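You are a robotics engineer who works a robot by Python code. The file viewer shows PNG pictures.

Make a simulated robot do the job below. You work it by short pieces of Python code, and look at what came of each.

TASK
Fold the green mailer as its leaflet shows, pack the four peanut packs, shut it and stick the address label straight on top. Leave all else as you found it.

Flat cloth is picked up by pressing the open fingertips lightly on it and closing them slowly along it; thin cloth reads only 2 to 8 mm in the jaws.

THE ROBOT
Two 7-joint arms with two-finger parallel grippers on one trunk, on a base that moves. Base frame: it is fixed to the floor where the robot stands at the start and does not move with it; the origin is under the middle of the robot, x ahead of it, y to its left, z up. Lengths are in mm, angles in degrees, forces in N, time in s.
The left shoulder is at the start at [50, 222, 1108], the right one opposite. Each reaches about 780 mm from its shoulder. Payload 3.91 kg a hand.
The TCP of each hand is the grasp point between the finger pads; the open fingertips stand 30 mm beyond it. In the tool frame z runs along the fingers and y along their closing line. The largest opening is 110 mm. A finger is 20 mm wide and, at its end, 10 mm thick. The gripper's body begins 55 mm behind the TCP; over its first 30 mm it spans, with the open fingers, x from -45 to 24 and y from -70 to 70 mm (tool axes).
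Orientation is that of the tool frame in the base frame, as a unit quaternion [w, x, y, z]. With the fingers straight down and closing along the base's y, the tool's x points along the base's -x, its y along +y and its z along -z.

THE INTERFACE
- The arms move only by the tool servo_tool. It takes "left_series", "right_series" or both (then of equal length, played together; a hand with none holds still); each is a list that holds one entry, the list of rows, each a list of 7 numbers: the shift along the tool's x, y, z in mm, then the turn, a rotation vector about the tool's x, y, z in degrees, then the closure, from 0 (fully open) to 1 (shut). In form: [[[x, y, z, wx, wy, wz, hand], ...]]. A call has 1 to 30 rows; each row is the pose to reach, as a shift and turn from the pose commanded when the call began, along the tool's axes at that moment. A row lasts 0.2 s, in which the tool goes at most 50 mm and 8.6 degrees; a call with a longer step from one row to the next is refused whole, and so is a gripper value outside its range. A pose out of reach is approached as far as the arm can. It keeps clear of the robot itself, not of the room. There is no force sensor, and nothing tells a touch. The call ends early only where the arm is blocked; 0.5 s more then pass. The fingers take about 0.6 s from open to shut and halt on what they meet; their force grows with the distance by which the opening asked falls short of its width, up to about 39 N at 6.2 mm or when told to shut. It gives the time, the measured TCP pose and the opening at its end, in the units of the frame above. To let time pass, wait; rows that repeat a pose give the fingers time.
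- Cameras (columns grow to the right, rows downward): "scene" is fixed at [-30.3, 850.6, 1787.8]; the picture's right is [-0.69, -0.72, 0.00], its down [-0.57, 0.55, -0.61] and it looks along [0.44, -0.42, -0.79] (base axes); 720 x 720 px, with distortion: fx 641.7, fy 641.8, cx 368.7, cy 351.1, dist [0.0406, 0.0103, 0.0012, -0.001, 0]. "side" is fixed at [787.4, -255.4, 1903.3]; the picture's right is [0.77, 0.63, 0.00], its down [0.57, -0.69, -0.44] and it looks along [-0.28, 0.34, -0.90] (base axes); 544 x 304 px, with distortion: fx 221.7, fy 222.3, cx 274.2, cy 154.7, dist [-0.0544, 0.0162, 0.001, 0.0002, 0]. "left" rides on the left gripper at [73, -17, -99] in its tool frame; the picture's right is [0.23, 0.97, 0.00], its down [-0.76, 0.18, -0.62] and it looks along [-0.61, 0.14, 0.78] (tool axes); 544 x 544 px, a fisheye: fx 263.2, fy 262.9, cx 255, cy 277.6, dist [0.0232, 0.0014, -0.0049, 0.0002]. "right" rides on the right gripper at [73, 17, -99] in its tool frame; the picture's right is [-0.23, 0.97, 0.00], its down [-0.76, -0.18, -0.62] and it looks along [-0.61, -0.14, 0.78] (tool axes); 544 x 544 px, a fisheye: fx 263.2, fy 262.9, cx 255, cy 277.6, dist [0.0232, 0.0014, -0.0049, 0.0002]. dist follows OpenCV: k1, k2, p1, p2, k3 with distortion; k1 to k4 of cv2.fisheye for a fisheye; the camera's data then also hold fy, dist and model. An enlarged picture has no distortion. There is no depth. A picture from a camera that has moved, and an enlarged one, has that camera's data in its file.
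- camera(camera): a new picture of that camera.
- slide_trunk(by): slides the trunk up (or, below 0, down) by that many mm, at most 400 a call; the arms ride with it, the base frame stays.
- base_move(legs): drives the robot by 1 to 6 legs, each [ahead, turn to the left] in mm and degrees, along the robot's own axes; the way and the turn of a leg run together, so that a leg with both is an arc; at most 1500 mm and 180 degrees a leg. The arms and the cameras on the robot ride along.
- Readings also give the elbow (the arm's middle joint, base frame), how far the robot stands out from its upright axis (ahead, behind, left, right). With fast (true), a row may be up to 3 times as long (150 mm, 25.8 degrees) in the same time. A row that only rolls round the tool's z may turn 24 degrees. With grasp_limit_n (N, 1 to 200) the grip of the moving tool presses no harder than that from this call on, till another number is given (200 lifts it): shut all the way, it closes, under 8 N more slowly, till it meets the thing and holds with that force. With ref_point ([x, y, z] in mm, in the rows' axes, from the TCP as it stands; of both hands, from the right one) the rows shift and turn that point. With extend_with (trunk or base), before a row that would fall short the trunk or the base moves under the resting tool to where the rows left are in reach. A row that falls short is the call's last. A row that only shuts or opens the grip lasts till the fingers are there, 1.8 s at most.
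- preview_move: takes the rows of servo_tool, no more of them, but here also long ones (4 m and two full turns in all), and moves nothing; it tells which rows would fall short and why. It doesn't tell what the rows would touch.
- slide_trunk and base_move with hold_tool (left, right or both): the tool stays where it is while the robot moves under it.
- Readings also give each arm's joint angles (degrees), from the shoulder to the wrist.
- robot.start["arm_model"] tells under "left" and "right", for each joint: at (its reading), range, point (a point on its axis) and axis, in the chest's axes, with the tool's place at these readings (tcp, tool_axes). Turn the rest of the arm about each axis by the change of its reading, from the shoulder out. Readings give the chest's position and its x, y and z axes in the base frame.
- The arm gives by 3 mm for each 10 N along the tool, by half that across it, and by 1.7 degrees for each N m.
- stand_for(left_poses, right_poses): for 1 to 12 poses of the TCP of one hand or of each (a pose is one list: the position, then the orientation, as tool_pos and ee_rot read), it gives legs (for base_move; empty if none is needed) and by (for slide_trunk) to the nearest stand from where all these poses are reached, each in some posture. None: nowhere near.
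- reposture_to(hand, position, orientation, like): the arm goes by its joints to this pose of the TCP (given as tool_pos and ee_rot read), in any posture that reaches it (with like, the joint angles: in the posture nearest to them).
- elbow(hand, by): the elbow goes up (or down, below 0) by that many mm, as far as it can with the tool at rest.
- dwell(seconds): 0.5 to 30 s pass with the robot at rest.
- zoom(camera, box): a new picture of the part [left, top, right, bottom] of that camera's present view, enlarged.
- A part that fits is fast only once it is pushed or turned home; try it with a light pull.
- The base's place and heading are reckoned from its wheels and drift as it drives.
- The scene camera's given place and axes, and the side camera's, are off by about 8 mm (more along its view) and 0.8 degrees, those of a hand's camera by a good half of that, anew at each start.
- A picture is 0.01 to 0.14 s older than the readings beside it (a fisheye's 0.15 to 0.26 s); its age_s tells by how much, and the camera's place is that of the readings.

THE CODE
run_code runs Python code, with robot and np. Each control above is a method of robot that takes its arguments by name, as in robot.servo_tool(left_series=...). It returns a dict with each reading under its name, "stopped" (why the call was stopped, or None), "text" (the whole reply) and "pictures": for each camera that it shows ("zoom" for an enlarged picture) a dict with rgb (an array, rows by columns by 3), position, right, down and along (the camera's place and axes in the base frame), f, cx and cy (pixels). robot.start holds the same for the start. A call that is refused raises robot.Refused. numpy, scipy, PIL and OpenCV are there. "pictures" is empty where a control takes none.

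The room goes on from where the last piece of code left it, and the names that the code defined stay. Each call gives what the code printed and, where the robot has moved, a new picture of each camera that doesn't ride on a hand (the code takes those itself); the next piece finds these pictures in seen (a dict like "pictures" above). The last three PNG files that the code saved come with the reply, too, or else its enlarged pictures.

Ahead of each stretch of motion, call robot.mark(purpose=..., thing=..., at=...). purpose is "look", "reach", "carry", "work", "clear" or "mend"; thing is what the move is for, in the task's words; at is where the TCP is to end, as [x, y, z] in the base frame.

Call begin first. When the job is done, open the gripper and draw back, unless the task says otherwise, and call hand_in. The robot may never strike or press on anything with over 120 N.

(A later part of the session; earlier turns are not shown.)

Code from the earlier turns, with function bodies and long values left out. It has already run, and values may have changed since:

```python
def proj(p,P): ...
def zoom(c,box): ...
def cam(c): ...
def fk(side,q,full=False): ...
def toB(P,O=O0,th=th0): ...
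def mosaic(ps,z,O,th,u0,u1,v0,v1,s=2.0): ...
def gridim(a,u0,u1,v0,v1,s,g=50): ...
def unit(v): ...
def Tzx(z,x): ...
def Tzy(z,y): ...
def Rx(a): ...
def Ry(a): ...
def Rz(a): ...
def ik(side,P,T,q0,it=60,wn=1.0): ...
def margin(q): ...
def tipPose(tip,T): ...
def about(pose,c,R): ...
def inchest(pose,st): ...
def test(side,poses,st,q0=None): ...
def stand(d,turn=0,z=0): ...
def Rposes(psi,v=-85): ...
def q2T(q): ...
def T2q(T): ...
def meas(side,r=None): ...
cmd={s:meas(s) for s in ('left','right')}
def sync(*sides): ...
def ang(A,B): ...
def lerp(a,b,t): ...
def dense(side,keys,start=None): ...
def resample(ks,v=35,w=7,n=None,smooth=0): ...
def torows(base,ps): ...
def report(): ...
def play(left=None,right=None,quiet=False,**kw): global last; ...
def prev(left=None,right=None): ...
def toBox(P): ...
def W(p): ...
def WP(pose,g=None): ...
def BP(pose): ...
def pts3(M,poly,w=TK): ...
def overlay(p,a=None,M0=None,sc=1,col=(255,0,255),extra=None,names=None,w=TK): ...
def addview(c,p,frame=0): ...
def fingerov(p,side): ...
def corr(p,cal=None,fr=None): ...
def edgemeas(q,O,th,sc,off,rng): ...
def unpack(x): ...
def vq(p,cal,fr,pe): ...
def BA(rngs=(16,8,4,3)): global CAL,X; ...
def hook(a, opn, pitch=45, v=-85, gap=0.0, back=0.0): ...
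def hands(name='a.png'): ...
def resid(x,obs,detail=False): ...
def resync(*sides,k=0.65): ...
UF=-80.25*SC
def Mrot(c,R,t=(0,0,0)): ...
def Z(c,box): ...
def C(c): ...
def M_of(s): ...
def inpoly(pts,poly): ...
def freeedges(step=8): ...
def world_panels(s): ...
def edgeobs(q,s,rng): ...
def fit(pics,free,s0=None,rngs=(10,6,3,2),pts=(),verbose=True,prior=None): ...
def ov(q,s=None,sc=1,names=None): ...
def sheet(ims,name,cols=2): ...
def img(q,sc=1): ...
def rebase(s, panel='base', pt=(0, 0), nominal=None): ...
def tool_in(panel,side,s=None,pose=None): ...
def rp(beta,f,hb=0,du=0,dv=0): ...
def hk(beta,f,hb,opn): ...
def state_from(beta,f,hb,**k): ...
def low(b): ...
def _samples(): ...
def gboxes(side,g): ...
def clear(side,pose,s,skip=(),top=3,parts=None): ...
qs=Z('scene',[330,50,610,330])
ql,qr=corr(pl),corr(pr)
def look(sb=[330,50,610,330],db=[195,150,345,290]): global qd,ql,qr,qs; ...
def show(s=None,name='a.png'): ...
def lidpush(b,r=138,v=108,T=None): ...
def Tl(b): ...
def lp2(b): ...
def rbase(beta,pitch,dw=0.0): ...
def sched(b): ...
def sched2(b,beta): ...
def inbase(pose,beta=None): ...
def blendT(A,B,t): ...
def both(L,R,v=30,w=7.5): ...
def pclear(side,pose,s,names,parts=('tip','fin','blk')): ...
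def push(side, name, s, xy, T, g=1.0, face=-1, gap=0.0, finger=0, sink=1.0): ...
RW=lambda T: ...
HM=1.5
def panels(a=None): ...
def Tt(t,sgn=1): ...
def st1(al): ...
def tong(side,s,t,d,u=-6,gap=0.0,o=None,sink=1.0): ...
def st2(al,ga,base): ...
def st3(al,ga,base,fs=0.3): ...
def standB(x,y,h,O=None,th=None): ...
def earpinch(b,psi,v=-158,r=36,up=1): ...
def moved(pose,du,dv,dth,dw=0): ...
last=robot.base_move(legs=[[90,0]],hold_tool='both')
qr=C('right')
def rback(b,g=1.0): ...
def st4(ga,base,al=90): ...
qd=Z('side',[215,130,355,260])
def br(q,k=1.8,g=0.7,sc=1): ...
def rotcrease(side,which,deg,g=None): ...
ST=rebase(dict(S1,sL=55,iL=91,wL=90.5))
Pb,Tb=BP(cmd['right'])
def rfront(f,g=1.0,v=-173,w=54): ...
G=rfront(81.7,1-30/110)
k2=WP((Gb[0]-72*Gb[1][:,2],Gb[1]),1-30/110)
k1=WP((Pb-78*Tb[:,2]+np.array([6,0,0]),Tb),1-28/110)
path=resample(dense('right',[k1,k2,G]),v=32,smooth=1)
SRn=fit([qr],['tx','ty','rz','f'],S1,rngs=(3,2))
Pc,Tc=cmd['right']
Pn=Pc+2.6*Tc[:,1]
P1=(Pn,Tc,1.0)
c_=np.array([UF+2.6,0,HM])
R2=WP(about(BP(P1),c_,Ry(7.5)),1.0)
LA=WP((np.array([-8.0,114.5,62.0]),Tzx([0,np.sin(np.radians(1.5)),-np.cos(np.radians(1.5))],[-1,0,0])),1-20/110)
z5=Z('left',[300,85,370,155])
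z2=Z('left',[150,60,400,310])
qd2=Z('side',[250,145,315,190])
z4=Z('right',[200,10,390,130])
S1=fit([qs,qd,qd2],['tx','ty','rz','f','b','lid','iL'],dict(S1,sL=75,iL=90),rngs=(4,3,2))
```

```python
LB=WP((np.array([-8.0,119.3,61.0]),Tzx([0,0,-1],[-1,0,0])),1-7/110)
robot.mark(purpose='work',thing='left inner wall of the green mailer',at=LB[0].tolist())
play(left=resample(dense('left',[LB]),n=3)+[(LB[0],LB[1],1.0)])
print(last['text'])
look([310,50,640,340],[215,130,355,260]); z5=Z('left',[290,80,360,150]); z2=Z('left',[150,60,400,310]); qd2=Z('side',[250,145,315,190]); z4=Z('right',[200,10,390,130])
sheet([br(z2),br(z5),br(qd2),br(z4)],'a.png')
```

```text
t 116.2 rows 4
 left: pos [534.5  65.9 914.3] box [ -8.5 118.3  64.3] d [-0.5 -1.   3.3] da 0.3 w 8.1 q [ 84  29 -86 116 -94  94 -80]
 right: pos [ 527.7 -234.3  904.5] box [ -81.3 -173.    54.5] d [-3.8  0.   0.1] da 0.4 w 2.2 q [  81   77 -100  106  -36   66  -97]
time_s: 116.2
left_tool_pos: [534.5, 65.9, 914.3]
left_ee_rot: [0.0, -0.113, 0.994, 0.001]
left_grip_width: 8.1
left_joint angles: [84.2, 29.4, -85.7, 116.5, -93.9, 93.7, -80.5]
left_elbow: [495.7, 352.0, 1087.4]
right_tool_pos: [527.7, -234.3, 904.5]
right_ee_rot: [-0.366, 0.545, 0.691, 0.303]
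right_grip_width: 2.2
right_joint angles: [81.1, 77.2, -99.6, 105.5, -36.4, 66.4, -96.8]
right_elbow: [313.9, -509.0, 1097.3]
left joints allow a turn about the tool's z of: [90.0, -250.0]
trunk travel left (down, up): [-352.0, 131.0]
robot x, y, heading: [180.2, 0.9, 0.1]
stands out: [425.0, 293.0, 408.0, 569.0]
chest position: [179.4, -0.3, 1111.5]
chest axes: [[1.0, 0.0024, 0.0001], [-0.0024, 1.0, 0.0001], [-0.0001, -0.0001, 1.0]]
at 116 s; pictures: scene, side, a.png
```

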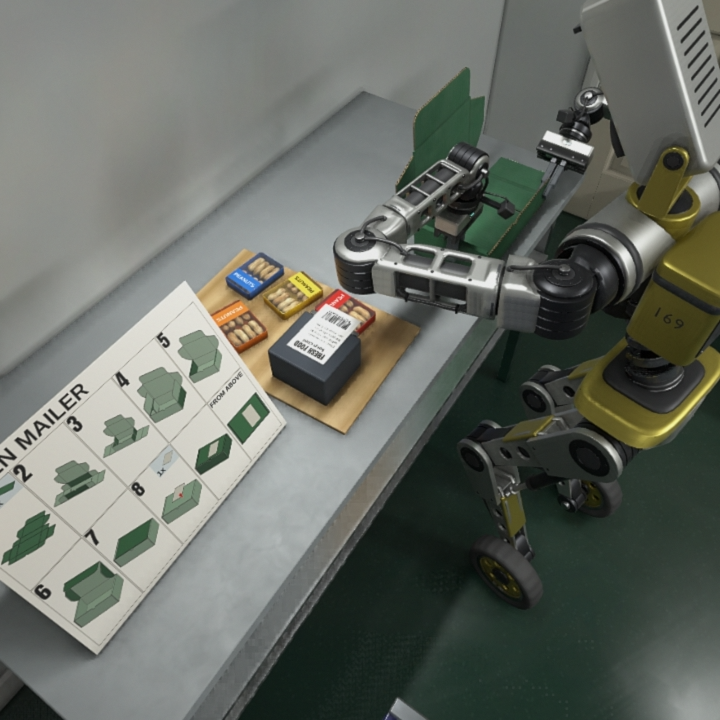

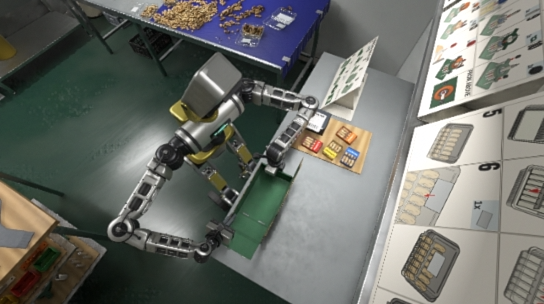

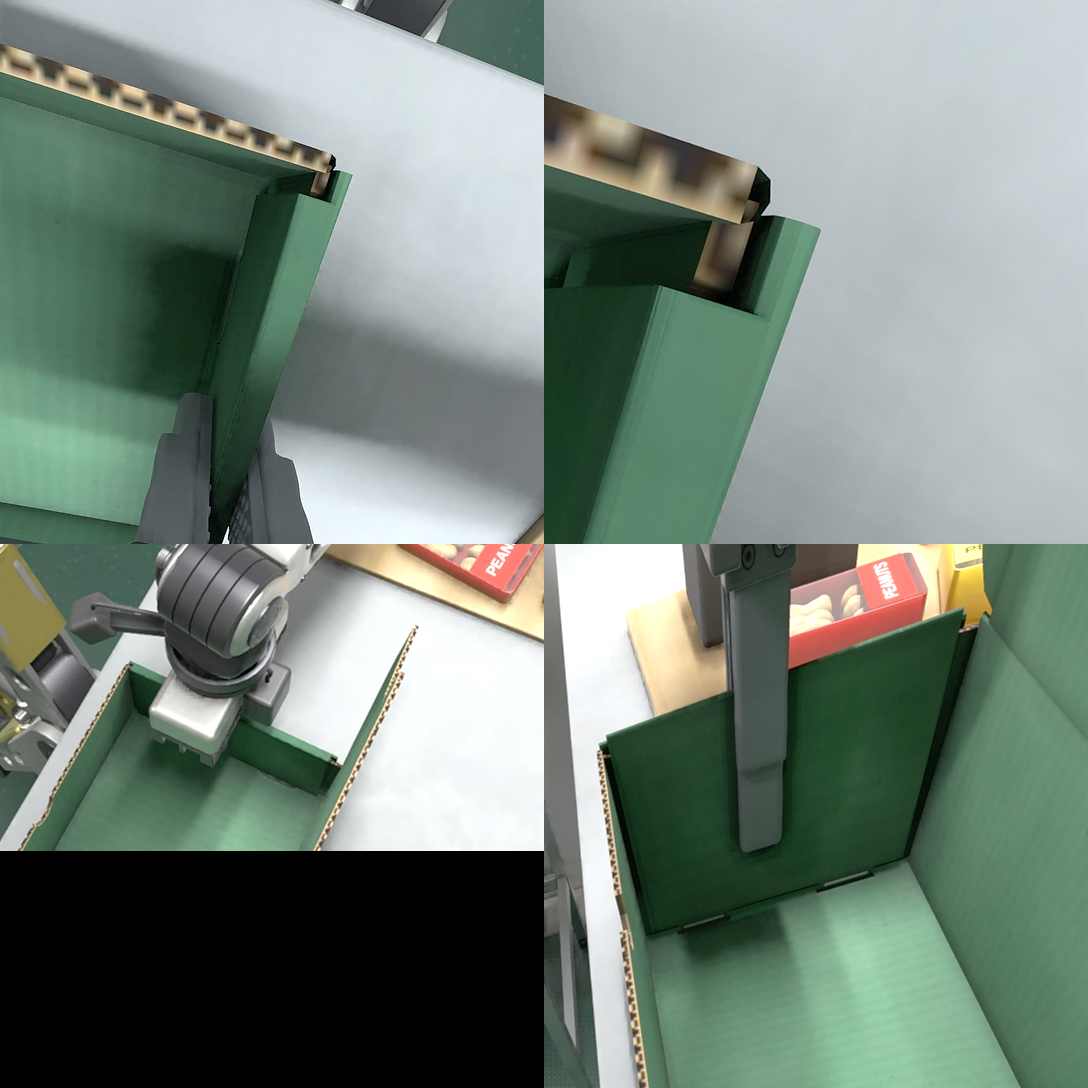

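```python
S1=fit([qs,qd,qd2],['tx','ty','rz','f','b','lid'],dict(S1,sL=88,iL=92,wL=90),rngs=(4,3,2))
for n,xy in [('a',(-42,117)),('b',(42,117))]:
    print(proj(qr,W([xy[0],xy[1],3])))
za=Z('right',[238,62,278,92]); zb=Z('right',[292,60,332,90]); zc=Z('right',[325,10,365,40]); zd=Z('left',[225,160,285,220])
sheet([br(za),br(zb),br(zc),br(zd)],'a.png')
```

```text
n [153, 98, 36] tx=1.9(0.2) ty=-1.4(0.1) rz=0.4(0.0) f=88.6(0.2) b=84.2(0.4) lid=-0.7(0.5)
[[261.5  72. ]]
[[325.7  63.6]]
at 116 s; pictures: a.png
```

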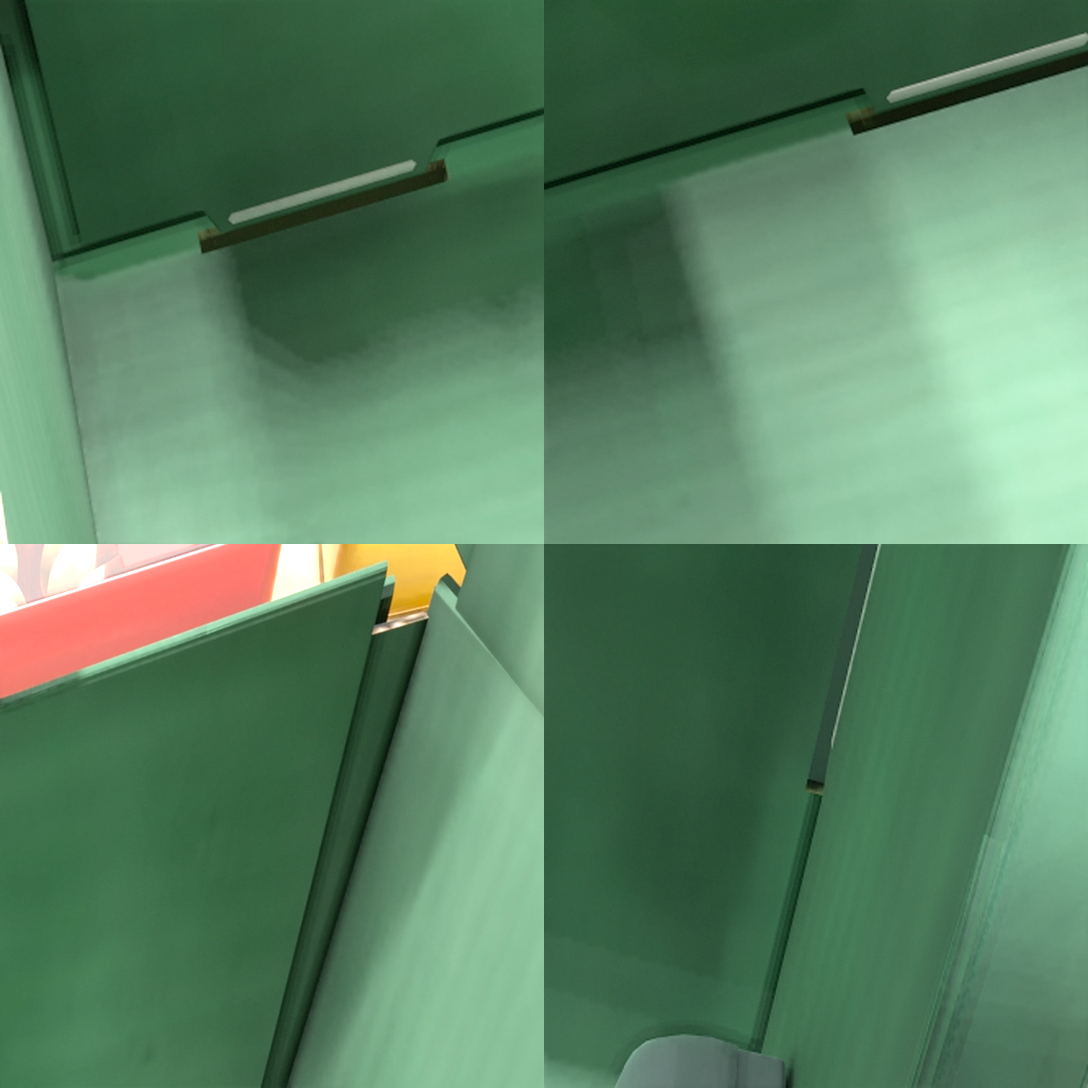

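```python
LC=WP((np.array([-8.0,119.0,50.0]),Tzx([0,0,-1],[-1,0,0])),1.0)
robot.mark(purpose='work',thing='left inner wall of the green mailer',at=LC[0].tolist())
play(left=resample(dense('left',[LC]),n=3))
print([l for l in last['text'].split('\n') if 'click' in l.lower()], list(last.keys()))
za=Z('right',[238,62,278,92]); zb=Z('right',[305,50,345,80]); zc=Z('right',[325,10,365,40]); z5=Z('left',[290,80,360,150])
sheet([br(za),br(zb),br(zc),br(z5)],'a.png')
```

```text
t 117.1 rows 3
 left: pos [534.3  66.3 912.5] box [ -8.6 118.8  62.5] d [-0.6 -0.2 12.5] da 0.2 w 9.0 q [ 84  30 -86 116 -94  93 -81]
 right: pos [ 529.6 -234.3  906.2] box [ -79.4 -173.4   56.2] d [-1.9 -0.4  1.8] da 0.4 w 2.1 q [  81   77 -100  105  -36   66  -97]
[] ['stopped', 'text', 'time_s', 'left_tool_pos', 'left_ee_rot', 'left_grip_width', 'left_joint angles', 'left_elbow', 'right_tool_pos', 'right_ee_rot', 'right_grip_width', 'right_joint angles', 'right_elbow', "left joints allow a turn about the tool's z of", 'trunk travel left (down, up)', 'robot x, y, heading', 'stands out', 'chest position', 'chest axes', 'pictures']
at 117 s; pictures: scene, side, a.png
```

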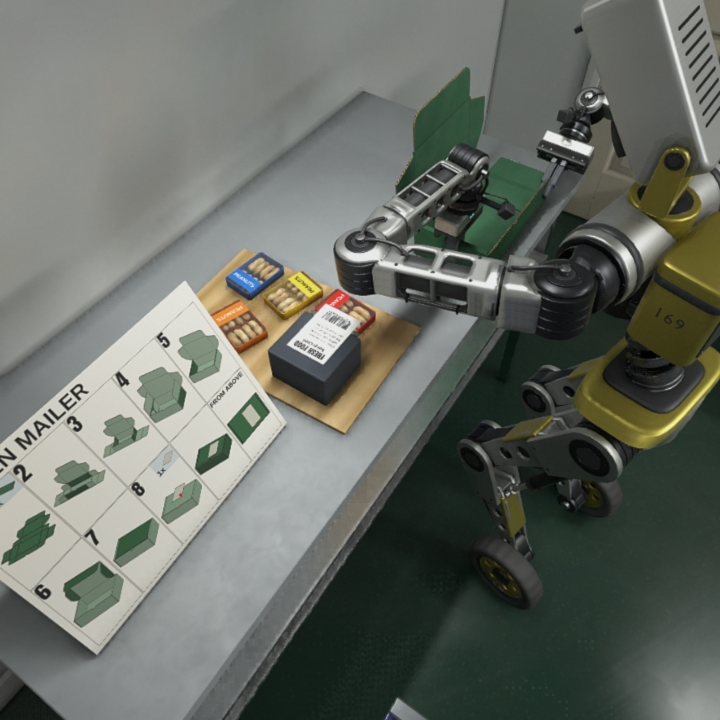

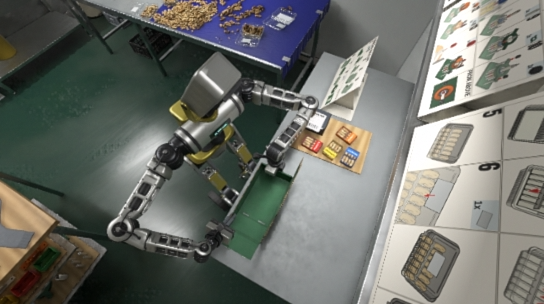

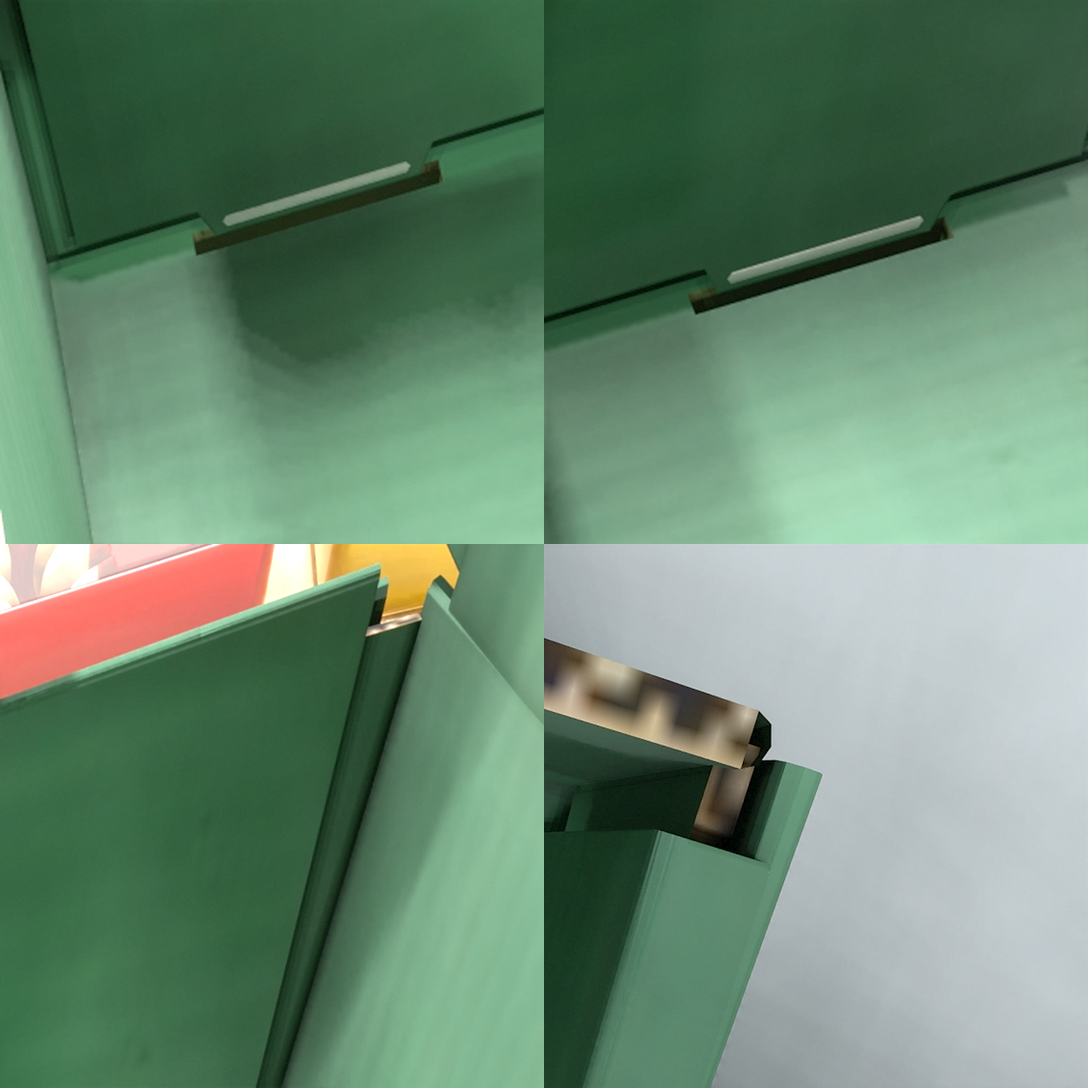

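```python
def Tp(tau): return Tzx([np.sin(np.radians(tau)),0,-np.cos(np.radians(tau))],[-np.cos(np.radians(tau)),0,-np.sin(np.radians(tau))])
ST=dict(S1,sL=66,iL=114)
k0=WP((np.array([-8.0,119.0,59.0]),Tp(0)),1.0)
k1=WP((np.array([-5.0,119.3,42.0]),Tp(26)),1.0)
k2=WP((np.array([-5.0,119.3,29.0]),Tp(26)),1.0)
for k in (k1,): print(clear('left',k,ST,top=12))
path=[k0,k0]+resample(dense('left',[k1],start=k0),n=5)+resample(dense('left',[k2],start=k1),n=3)
prev(left=path)
```

```text
[(-5.0, 'blk-', 'iL'), (-5.0, 'blk-', 'sL'), (-4.9, 'fin-', 'iL'), (-4.8, 'tip-', 'iL'), (-4.5, 'fin-', 'sL'), (-4.2, 'tip+', 'wL'), (-4.1, 'fin+', 'wL'), (-4.0, 'fin+', 'sL'), (-3.9, 'blk+', 'sL'), (-3.9, 'blk+', 'wL'), (-2.1, 'fin-', 'feL'), (-1.9, 'tip-', 'feL')]
10 rows: every row is in reach
at 117 s; pictures: scene, side
```

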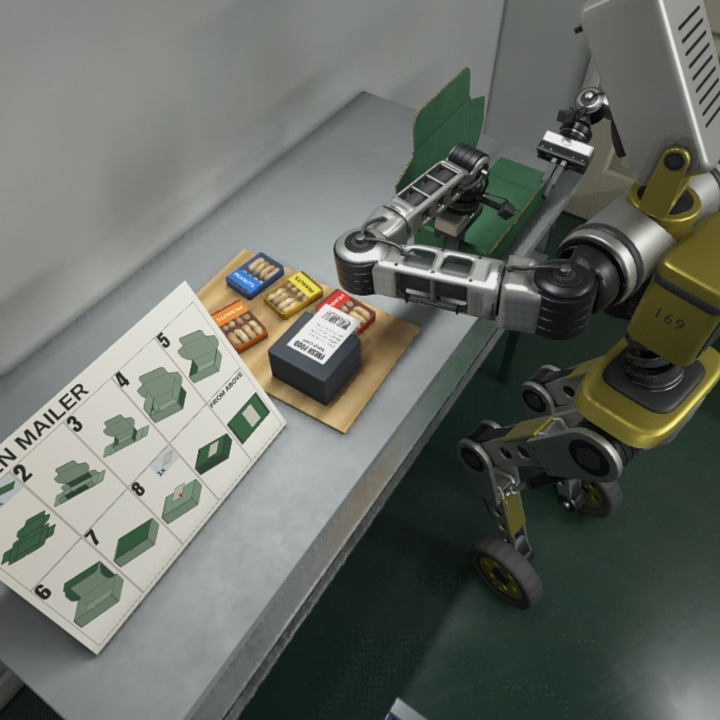

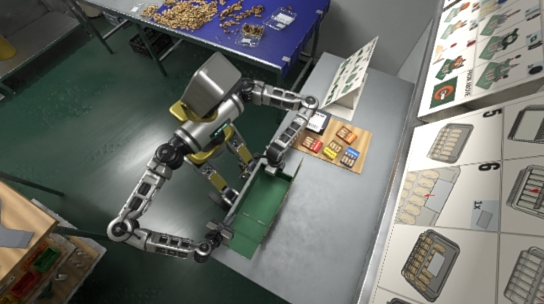

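```python
print(clear('left',k1,ST,top=4,parts=('cam','body','wrist')))
robot.mark(purpose='work',thing='top of the left wall of the green mailer',at=k1[0].tolist())
play(left=[k0,k0]+resample(dense('left',[k1],start=k0),n=5),grasp_limit_n=10)
za=Z('right',[238,62,278,92]); zb=Z('right',[305,50,345,80]); z4=Z('right',[200,0,390,130]); ql=C('left')
sheet([br(za),br(zb),br(z4),br(ql)],'a.png')
```

```text
[(-0.5, 'body', 'iL'), (-0.4, 'body', 'sL'), (2.0, 'body', 'wL'), (6.1, 'body', 'feL')]
t 118.9 rows 7
 left: pos [533.   64.5 901.6] box [-10.2 117.3  51.6] d [-5.2 -2.   9.6] da 0.5 w 9.0 q [  86   25  -96  129 -120   98  -64]
 right: pos [ 529.6 -234.   906.4] box [ -79.4 -173.1   56.4] d [-1.9 -0.1  2. ] da 0.6 w 2.2 q [  81   77 -100  105  -36   66  -96]
at 119 s; pictures: scene, side, a.png
```

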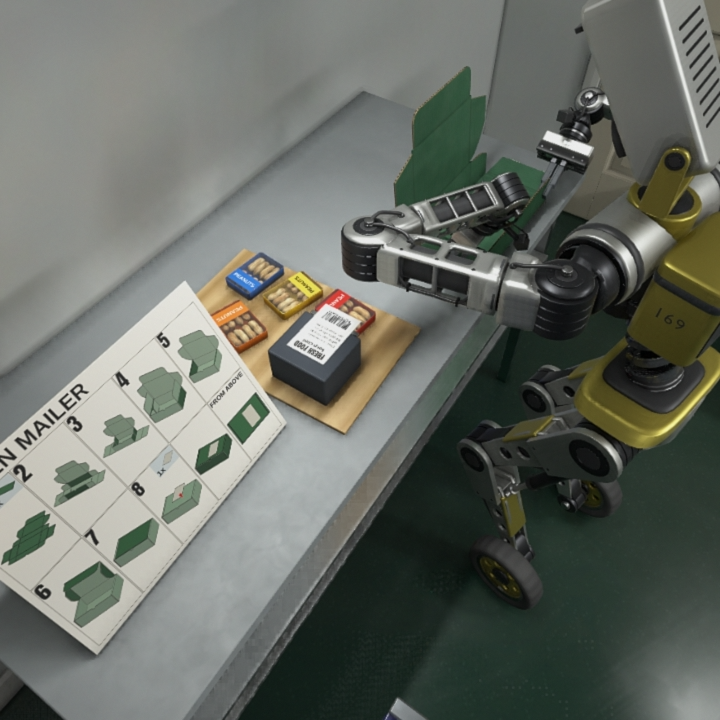

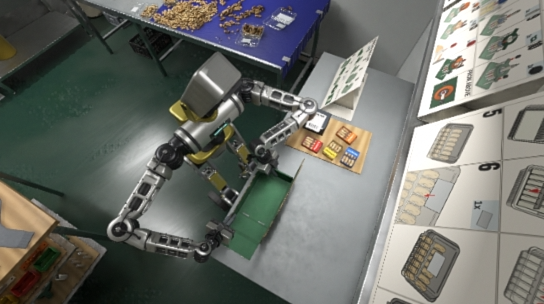

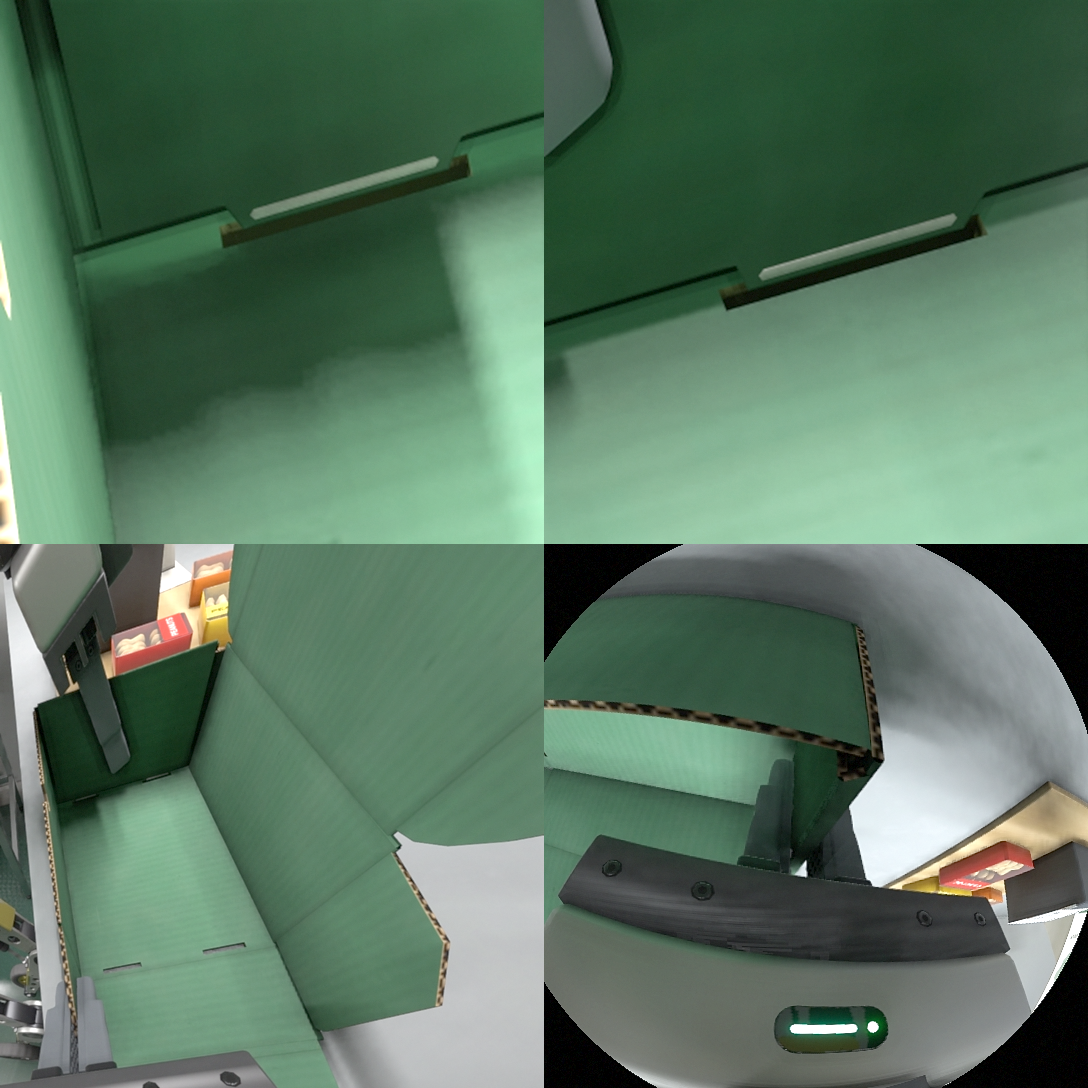

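```python
z5=Z('left',[280,195,350,265]); z6=Z('right',[200,15,260,60]); z7=Z('left',[230,260,330,340]); z8=Z('side',[250,145,285,180])
sheet([br(z5),br(z6),br(z7),br(z8)],'a.png')
```

```text
at 119 s; pictures: a.png
```

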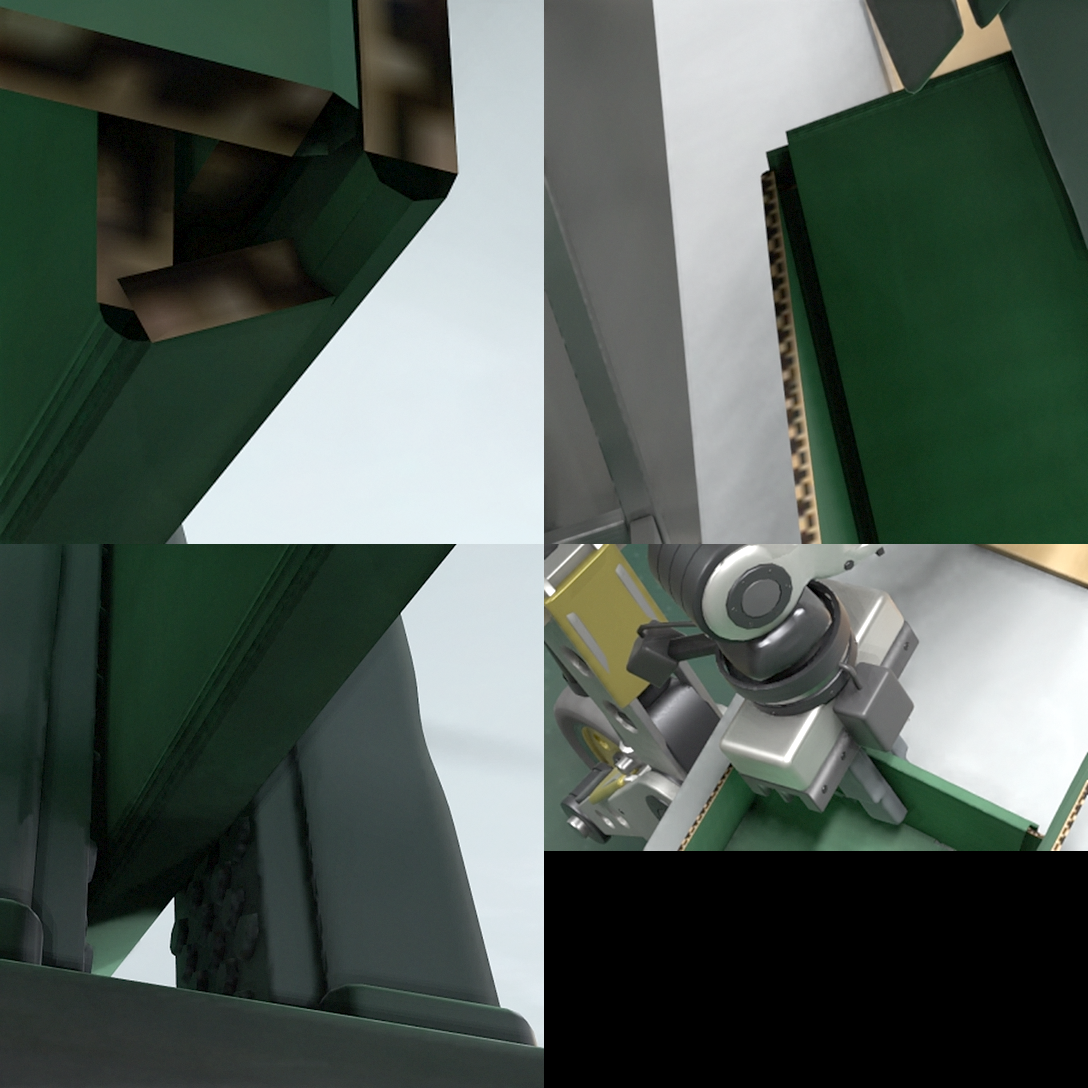

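```python
g9=1-8.7/110
k1=WP((np.array([-5.0,119.3,42.0]),Tp(26)),g9)
k2=WP((np.array([-3.0,119.3,30.0]),Tp(26)),g9)
robot.mark(purpose='work',thing='top of the left wall of the green mailer',at=k2[0].tolist())
play(left=[k1,k1]+resample(dense('left',[k2],start=k1),n=4))
za=Z('right',[238,62,278,92]); zb=Z('right',[305,50,345,80]); z6=Z('right',[200,0,390,130]); ql=C('left')
sheet([br(za),br(zb),br(z6),br(ql)],'a.png')
```

```text
t 120.4 rows 6
 left: pos [537.5  65.7 890. ] box [ -5.6 117.5  40. ] d [-2.6 -1.8 10. ] da 0.3 w 9.6 q [  85   25  -97  128 -123   97  -64]
 right: pos [ 530.4 -232.6  904.9] box [ -78.3 -171.9   54.9] d [-0.8  1.1  0.5] da 0.3 w 2.2 q [  81   77 -100  106  -36   66  -96]
at 121 s; pictures: scene, side, a.png
```

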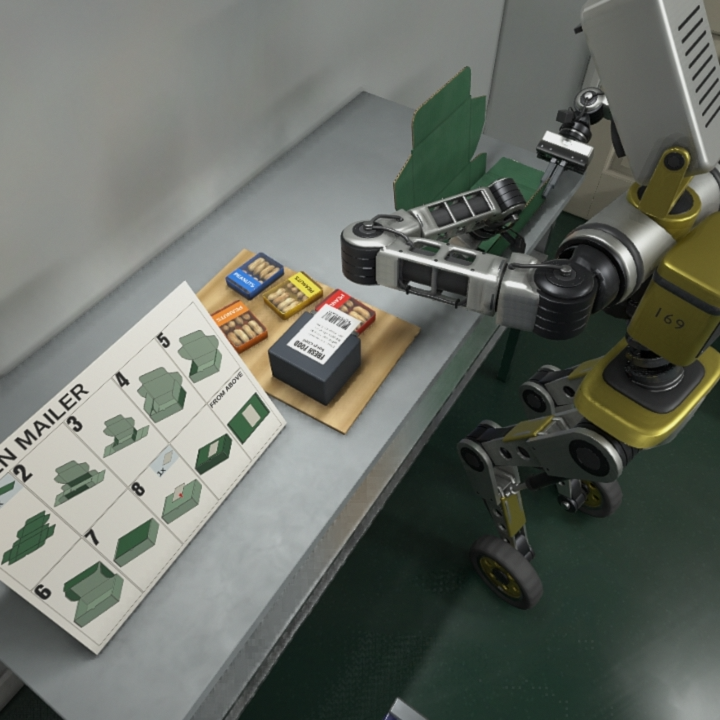

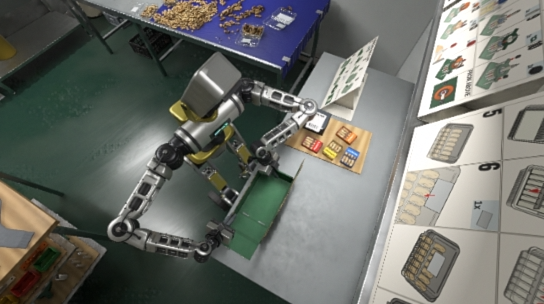

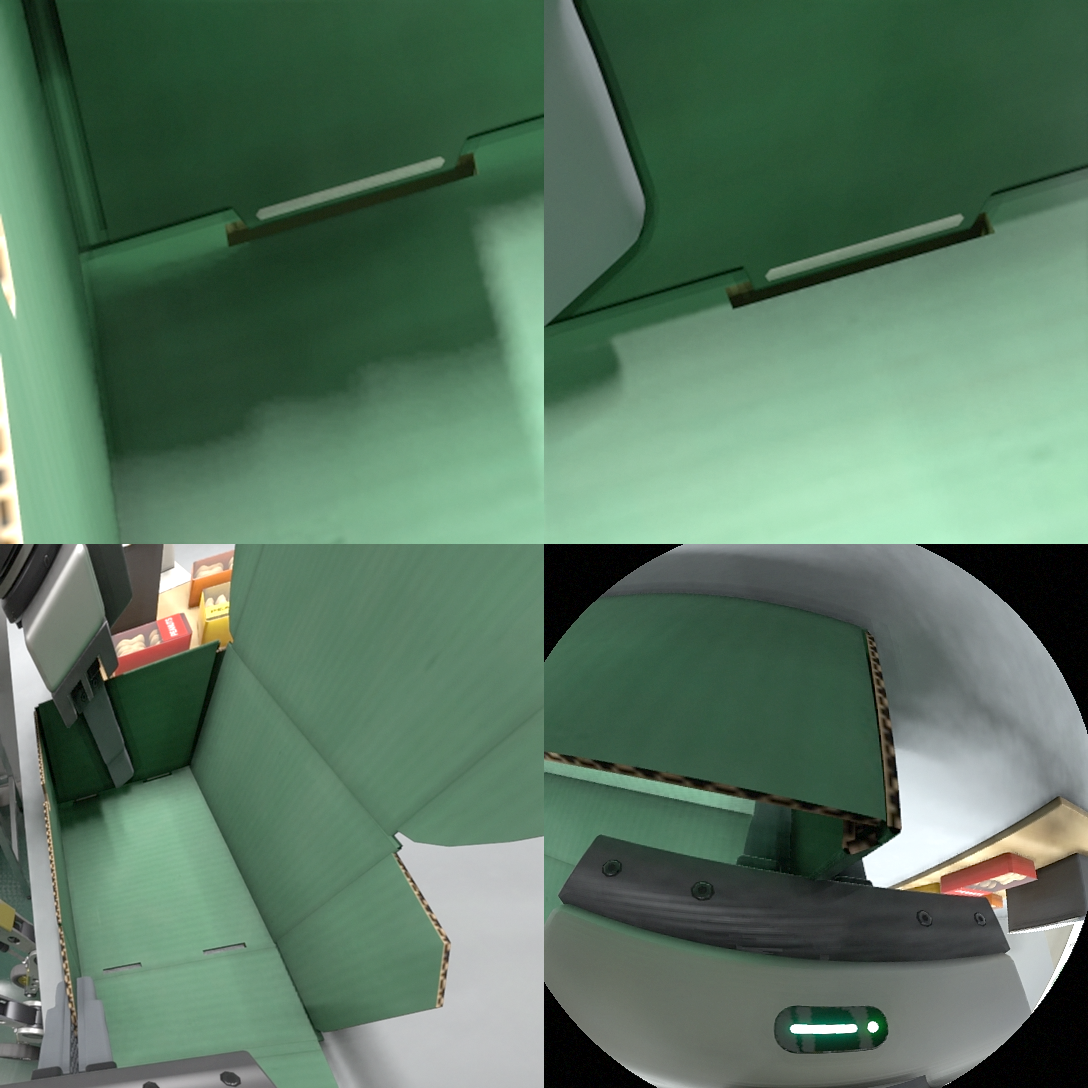

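```python
z5=Z('left',[290,260,370,340]); z6=Z('right',[265,55,315,90]); z7=Z('left',[235,300,335,380]); zc=Z('right',[325,10,365,40])
look([310,50,640,340],[215,130,355,260])
S1=fit([qs,qd],['tx','ty','rz','f','b','lid'],ST,rngs=(4,3,2))
sheet([br(z5,g=0.5),br(z6),br(z7,g=0.5),br(zc)],'a.png')
```

```text
n [140, 92] tx=5.2(0.2) ty=-2.3(0.2) rz=-0.8(0.0) f=88.7(0.2) b=84.6(0.3) lid=-1.0(0.4)
at 121 s; pictures: a.png
```

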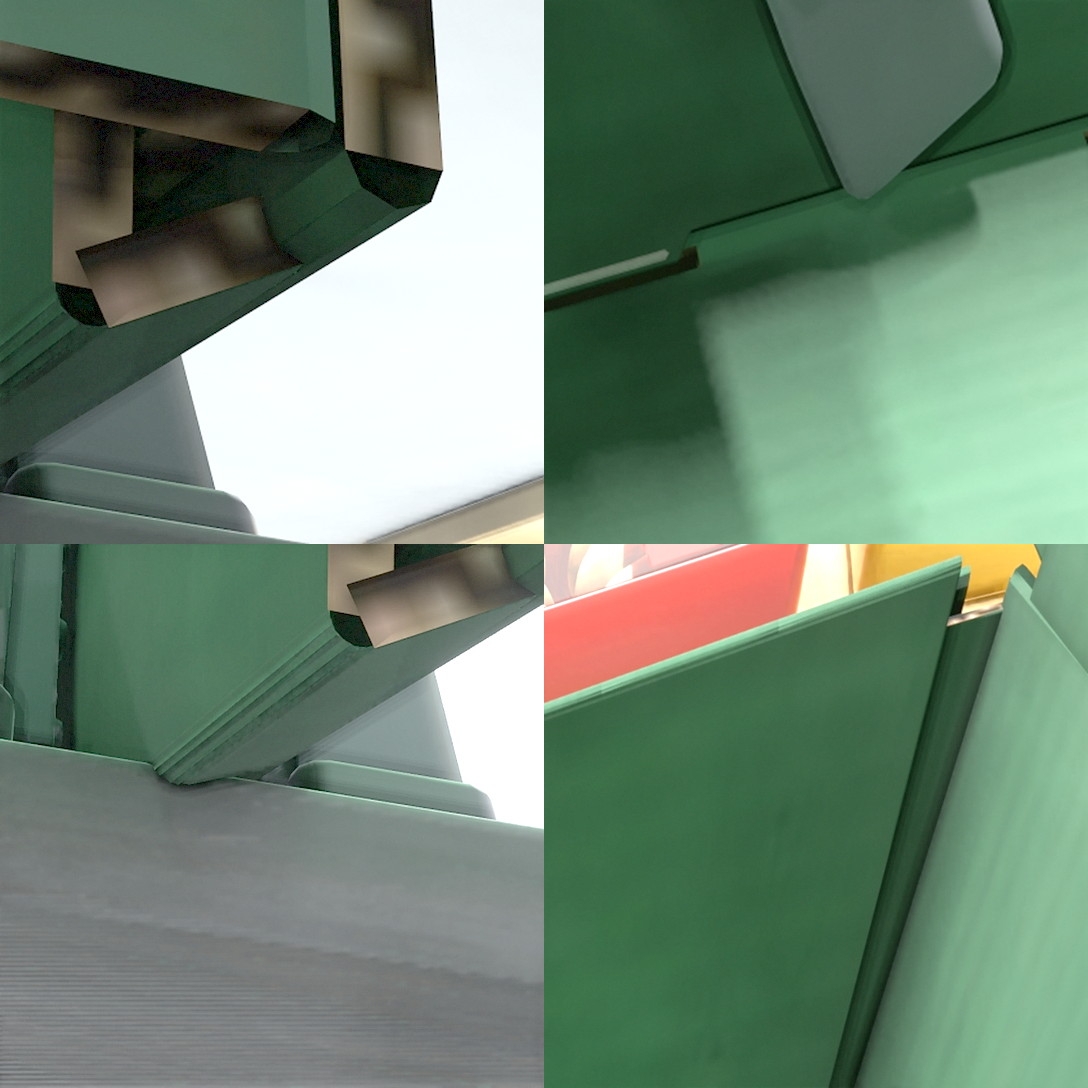

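```python
k3=WP((np.array([-3.0,119.3,21.5]),Tp(26)),g9)
robot.mark(purpose='work',thing='top of the left wall of the green mailer',at=k3[0].tolist())
play(left=resample(dense('left',[k3]),n=3))
za=Z('right',[238,62,278,92]); zb=Z('right',[305,50,345,80]); z5=Z('left',[290,260,370,340]); zc=Z('right',[325,10,365,40])
look([310,50,640,340],[215,130,355,260])
S1=fit([qs,qd],['tx','ty','rz','f','b','lid'],S1,rngs=(4,3,2))
sheet([br(za),br(zb),br(z5,g=0.5),br(zc)],'a.png')
```

```text
t 121.4 rows 3
 left: pos [536.8  66.7 886. ] box [ -6.  118.6  36. ] d [-3.  -0.7 14.5] da 1.0 w 10.2 q [  84   26  -97  128 -122   96  -64]
 right: pos [ 529.9 -232.7  905. ] box [ -78.8 -171.9   55. ] d [-1.3  1.1  0.6] da 0.5 w 2.2 q [  81   77 -100  106  -36   66  -96]
n [142, 90] tx=4.8(0.2) ty=-2.7(0.2) rz=-1.0(0.1) f=88.5(0.2) b=85.2(0.3) lid=-1.0(0.4)
at 122 s; pictures: scene, side, a.png
```

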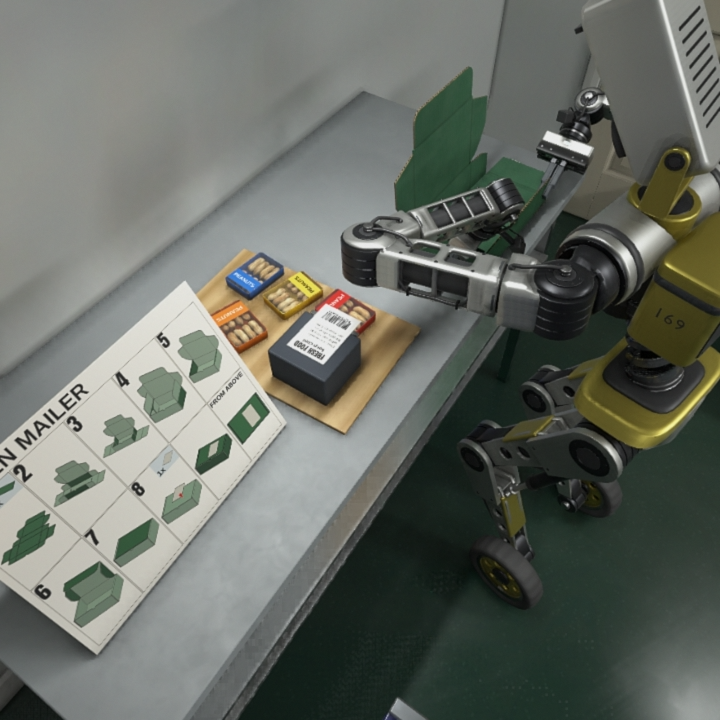

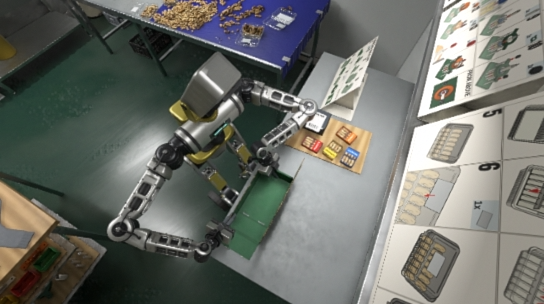

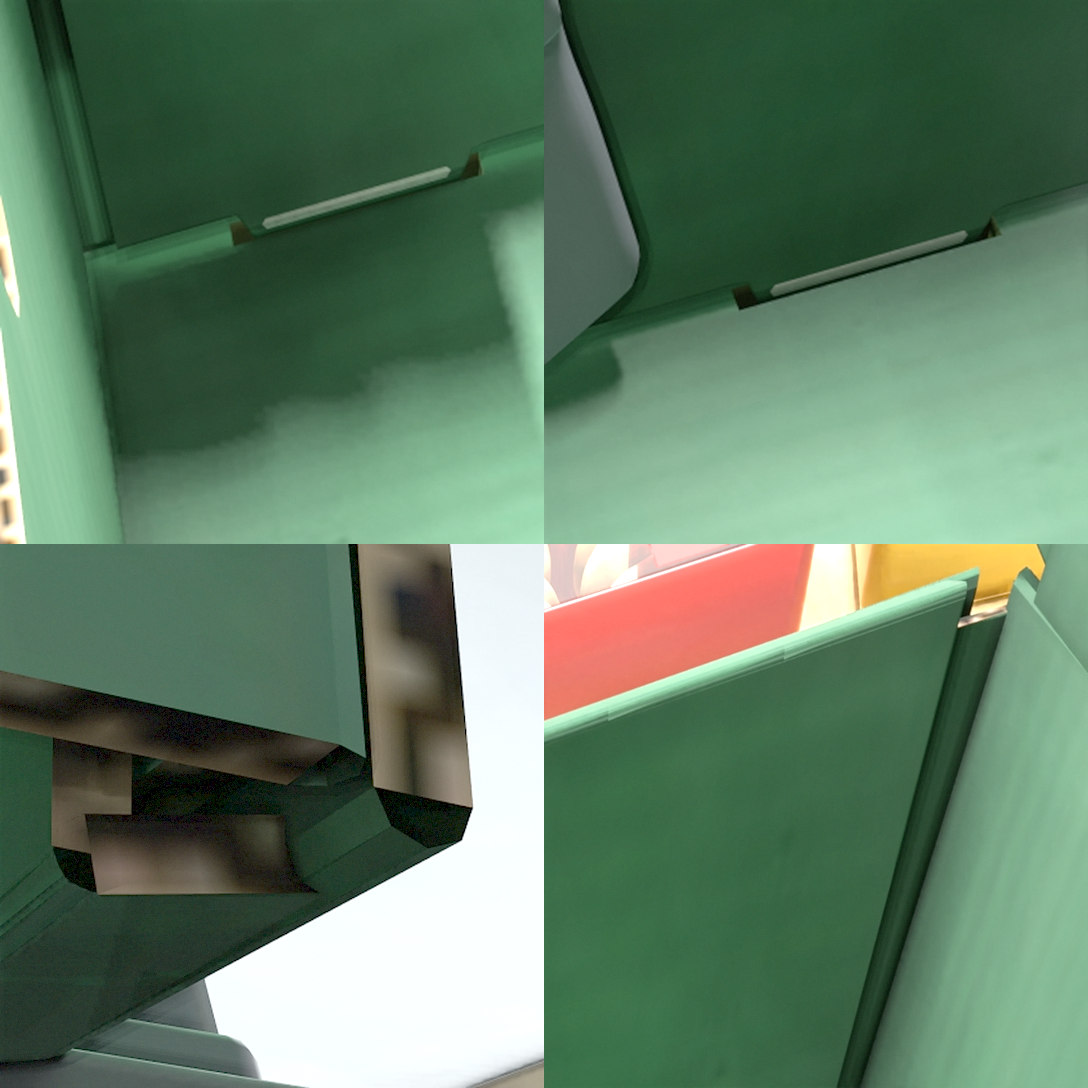

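```python
k4=WP((np.array([-3.0,119.3,21.5]),Tp(26)),1.0)
k5=WP((np.array([-3.0,119.3,17.5]),Tp(26)),1.0)
robot.mark(purpose='work',thing='top of the left wall of the green mailer',at=k5[0].tolist())
play(left=[k4]+resample(dense('left',[k5],start=k4),n=2),grasp_limit_n=14)
za=Z('right',[238,62,278,92]); zb=Z('right',[305,50,345,80]); z5=Z('left',[290,260,370,340]); z6=Z('right',[265,55,315,90])
look([310,50,640,340],[215,130,355,260])
S1=fit([qs,qd],['tx','ty','rz','f','b','lid'],S1,rngs=(4,3,2))
sheet([br(za),br(zb),br(z5,g=0.5),br(z6)],'a.png')
```

```text
t 123.0 rows 3
 left: pos [536.7  66.9 886.2] box [ -6.1 118.8  36.2] d [-3.1 -0.5 18.7] da 1.2 w 9.3 q [  84   26  -97  128 -122   96  -65]
 right: pos [ 529.8 -233.2  906.9] box [ -79.  -172.4   56.9] d [-1.5  0.6  2.5] da 0.5 w 2.2 q [  81   77 -100  106  -36   66  -96]
n [144, 85] tx=5.0(0.2) ty=-2.7(0.2) rz=-1.0(0.0) f=88.5(0.2) b=85.3(0.3) lid=-0.9(0.4)
at 123 s; pictures: scene, side, a.png
```

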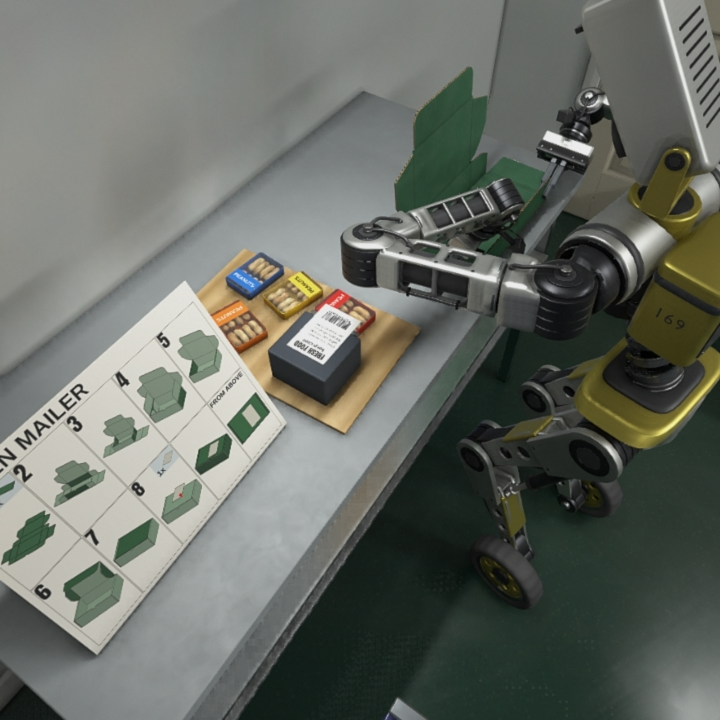

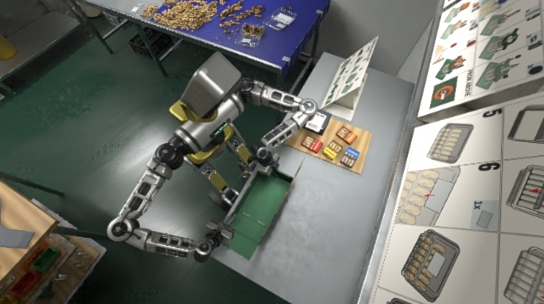

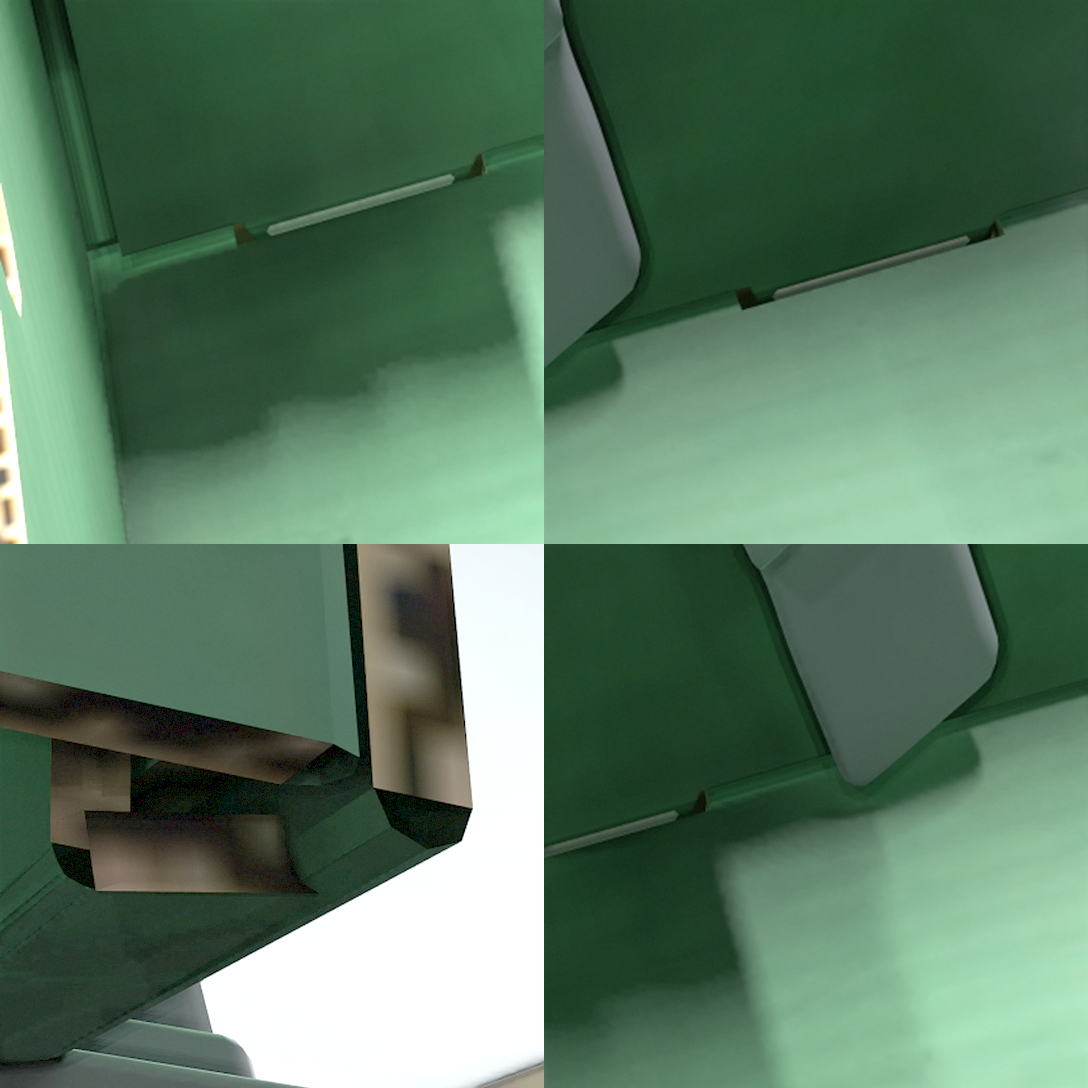

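```python
k6=WP((np.array([-5.0,119.3,34.0]),Tp(26)),1-12/110)
k7=WP((np.array([-7.0,119.3,46.0]),Tp(26)),1-20/110)
robot.mark(purpose='clear',thing='left wall of the green mailer',at=k7[0].tolist())
play(left=resample(dense('left',[k6,k7]),n=4),grasp_limit_n=200)
za=Z('right',[238,62,278,92]); zb=Z('right',[305,50,345,80]); z5=Z('left',[270,215,370,315]); z6=Z('right',[200,0,390,130])
sheet([br(za),br(zb),br(z5,g=0.5),br(z6)],'a.png')
```

```text
t 124.3 rows 4
 left: pos [534.9  67.5 896.1] box [ -7.7 119.8  46.1] d [-0.7  0.5  0.1] da 0.4 w 20.6 q [  86   25  -96  129 -121   98  -64]
 right: pos [ 530.7 -234.1  905.7] box [ -78.3 -173.4   55.7] d [-0.8 -0.4  1.3] da 0.2 w 2.2 q [  81   77 -100  105  -36   66  -96]
at 124 s; pictures: scene, side, a.png
```

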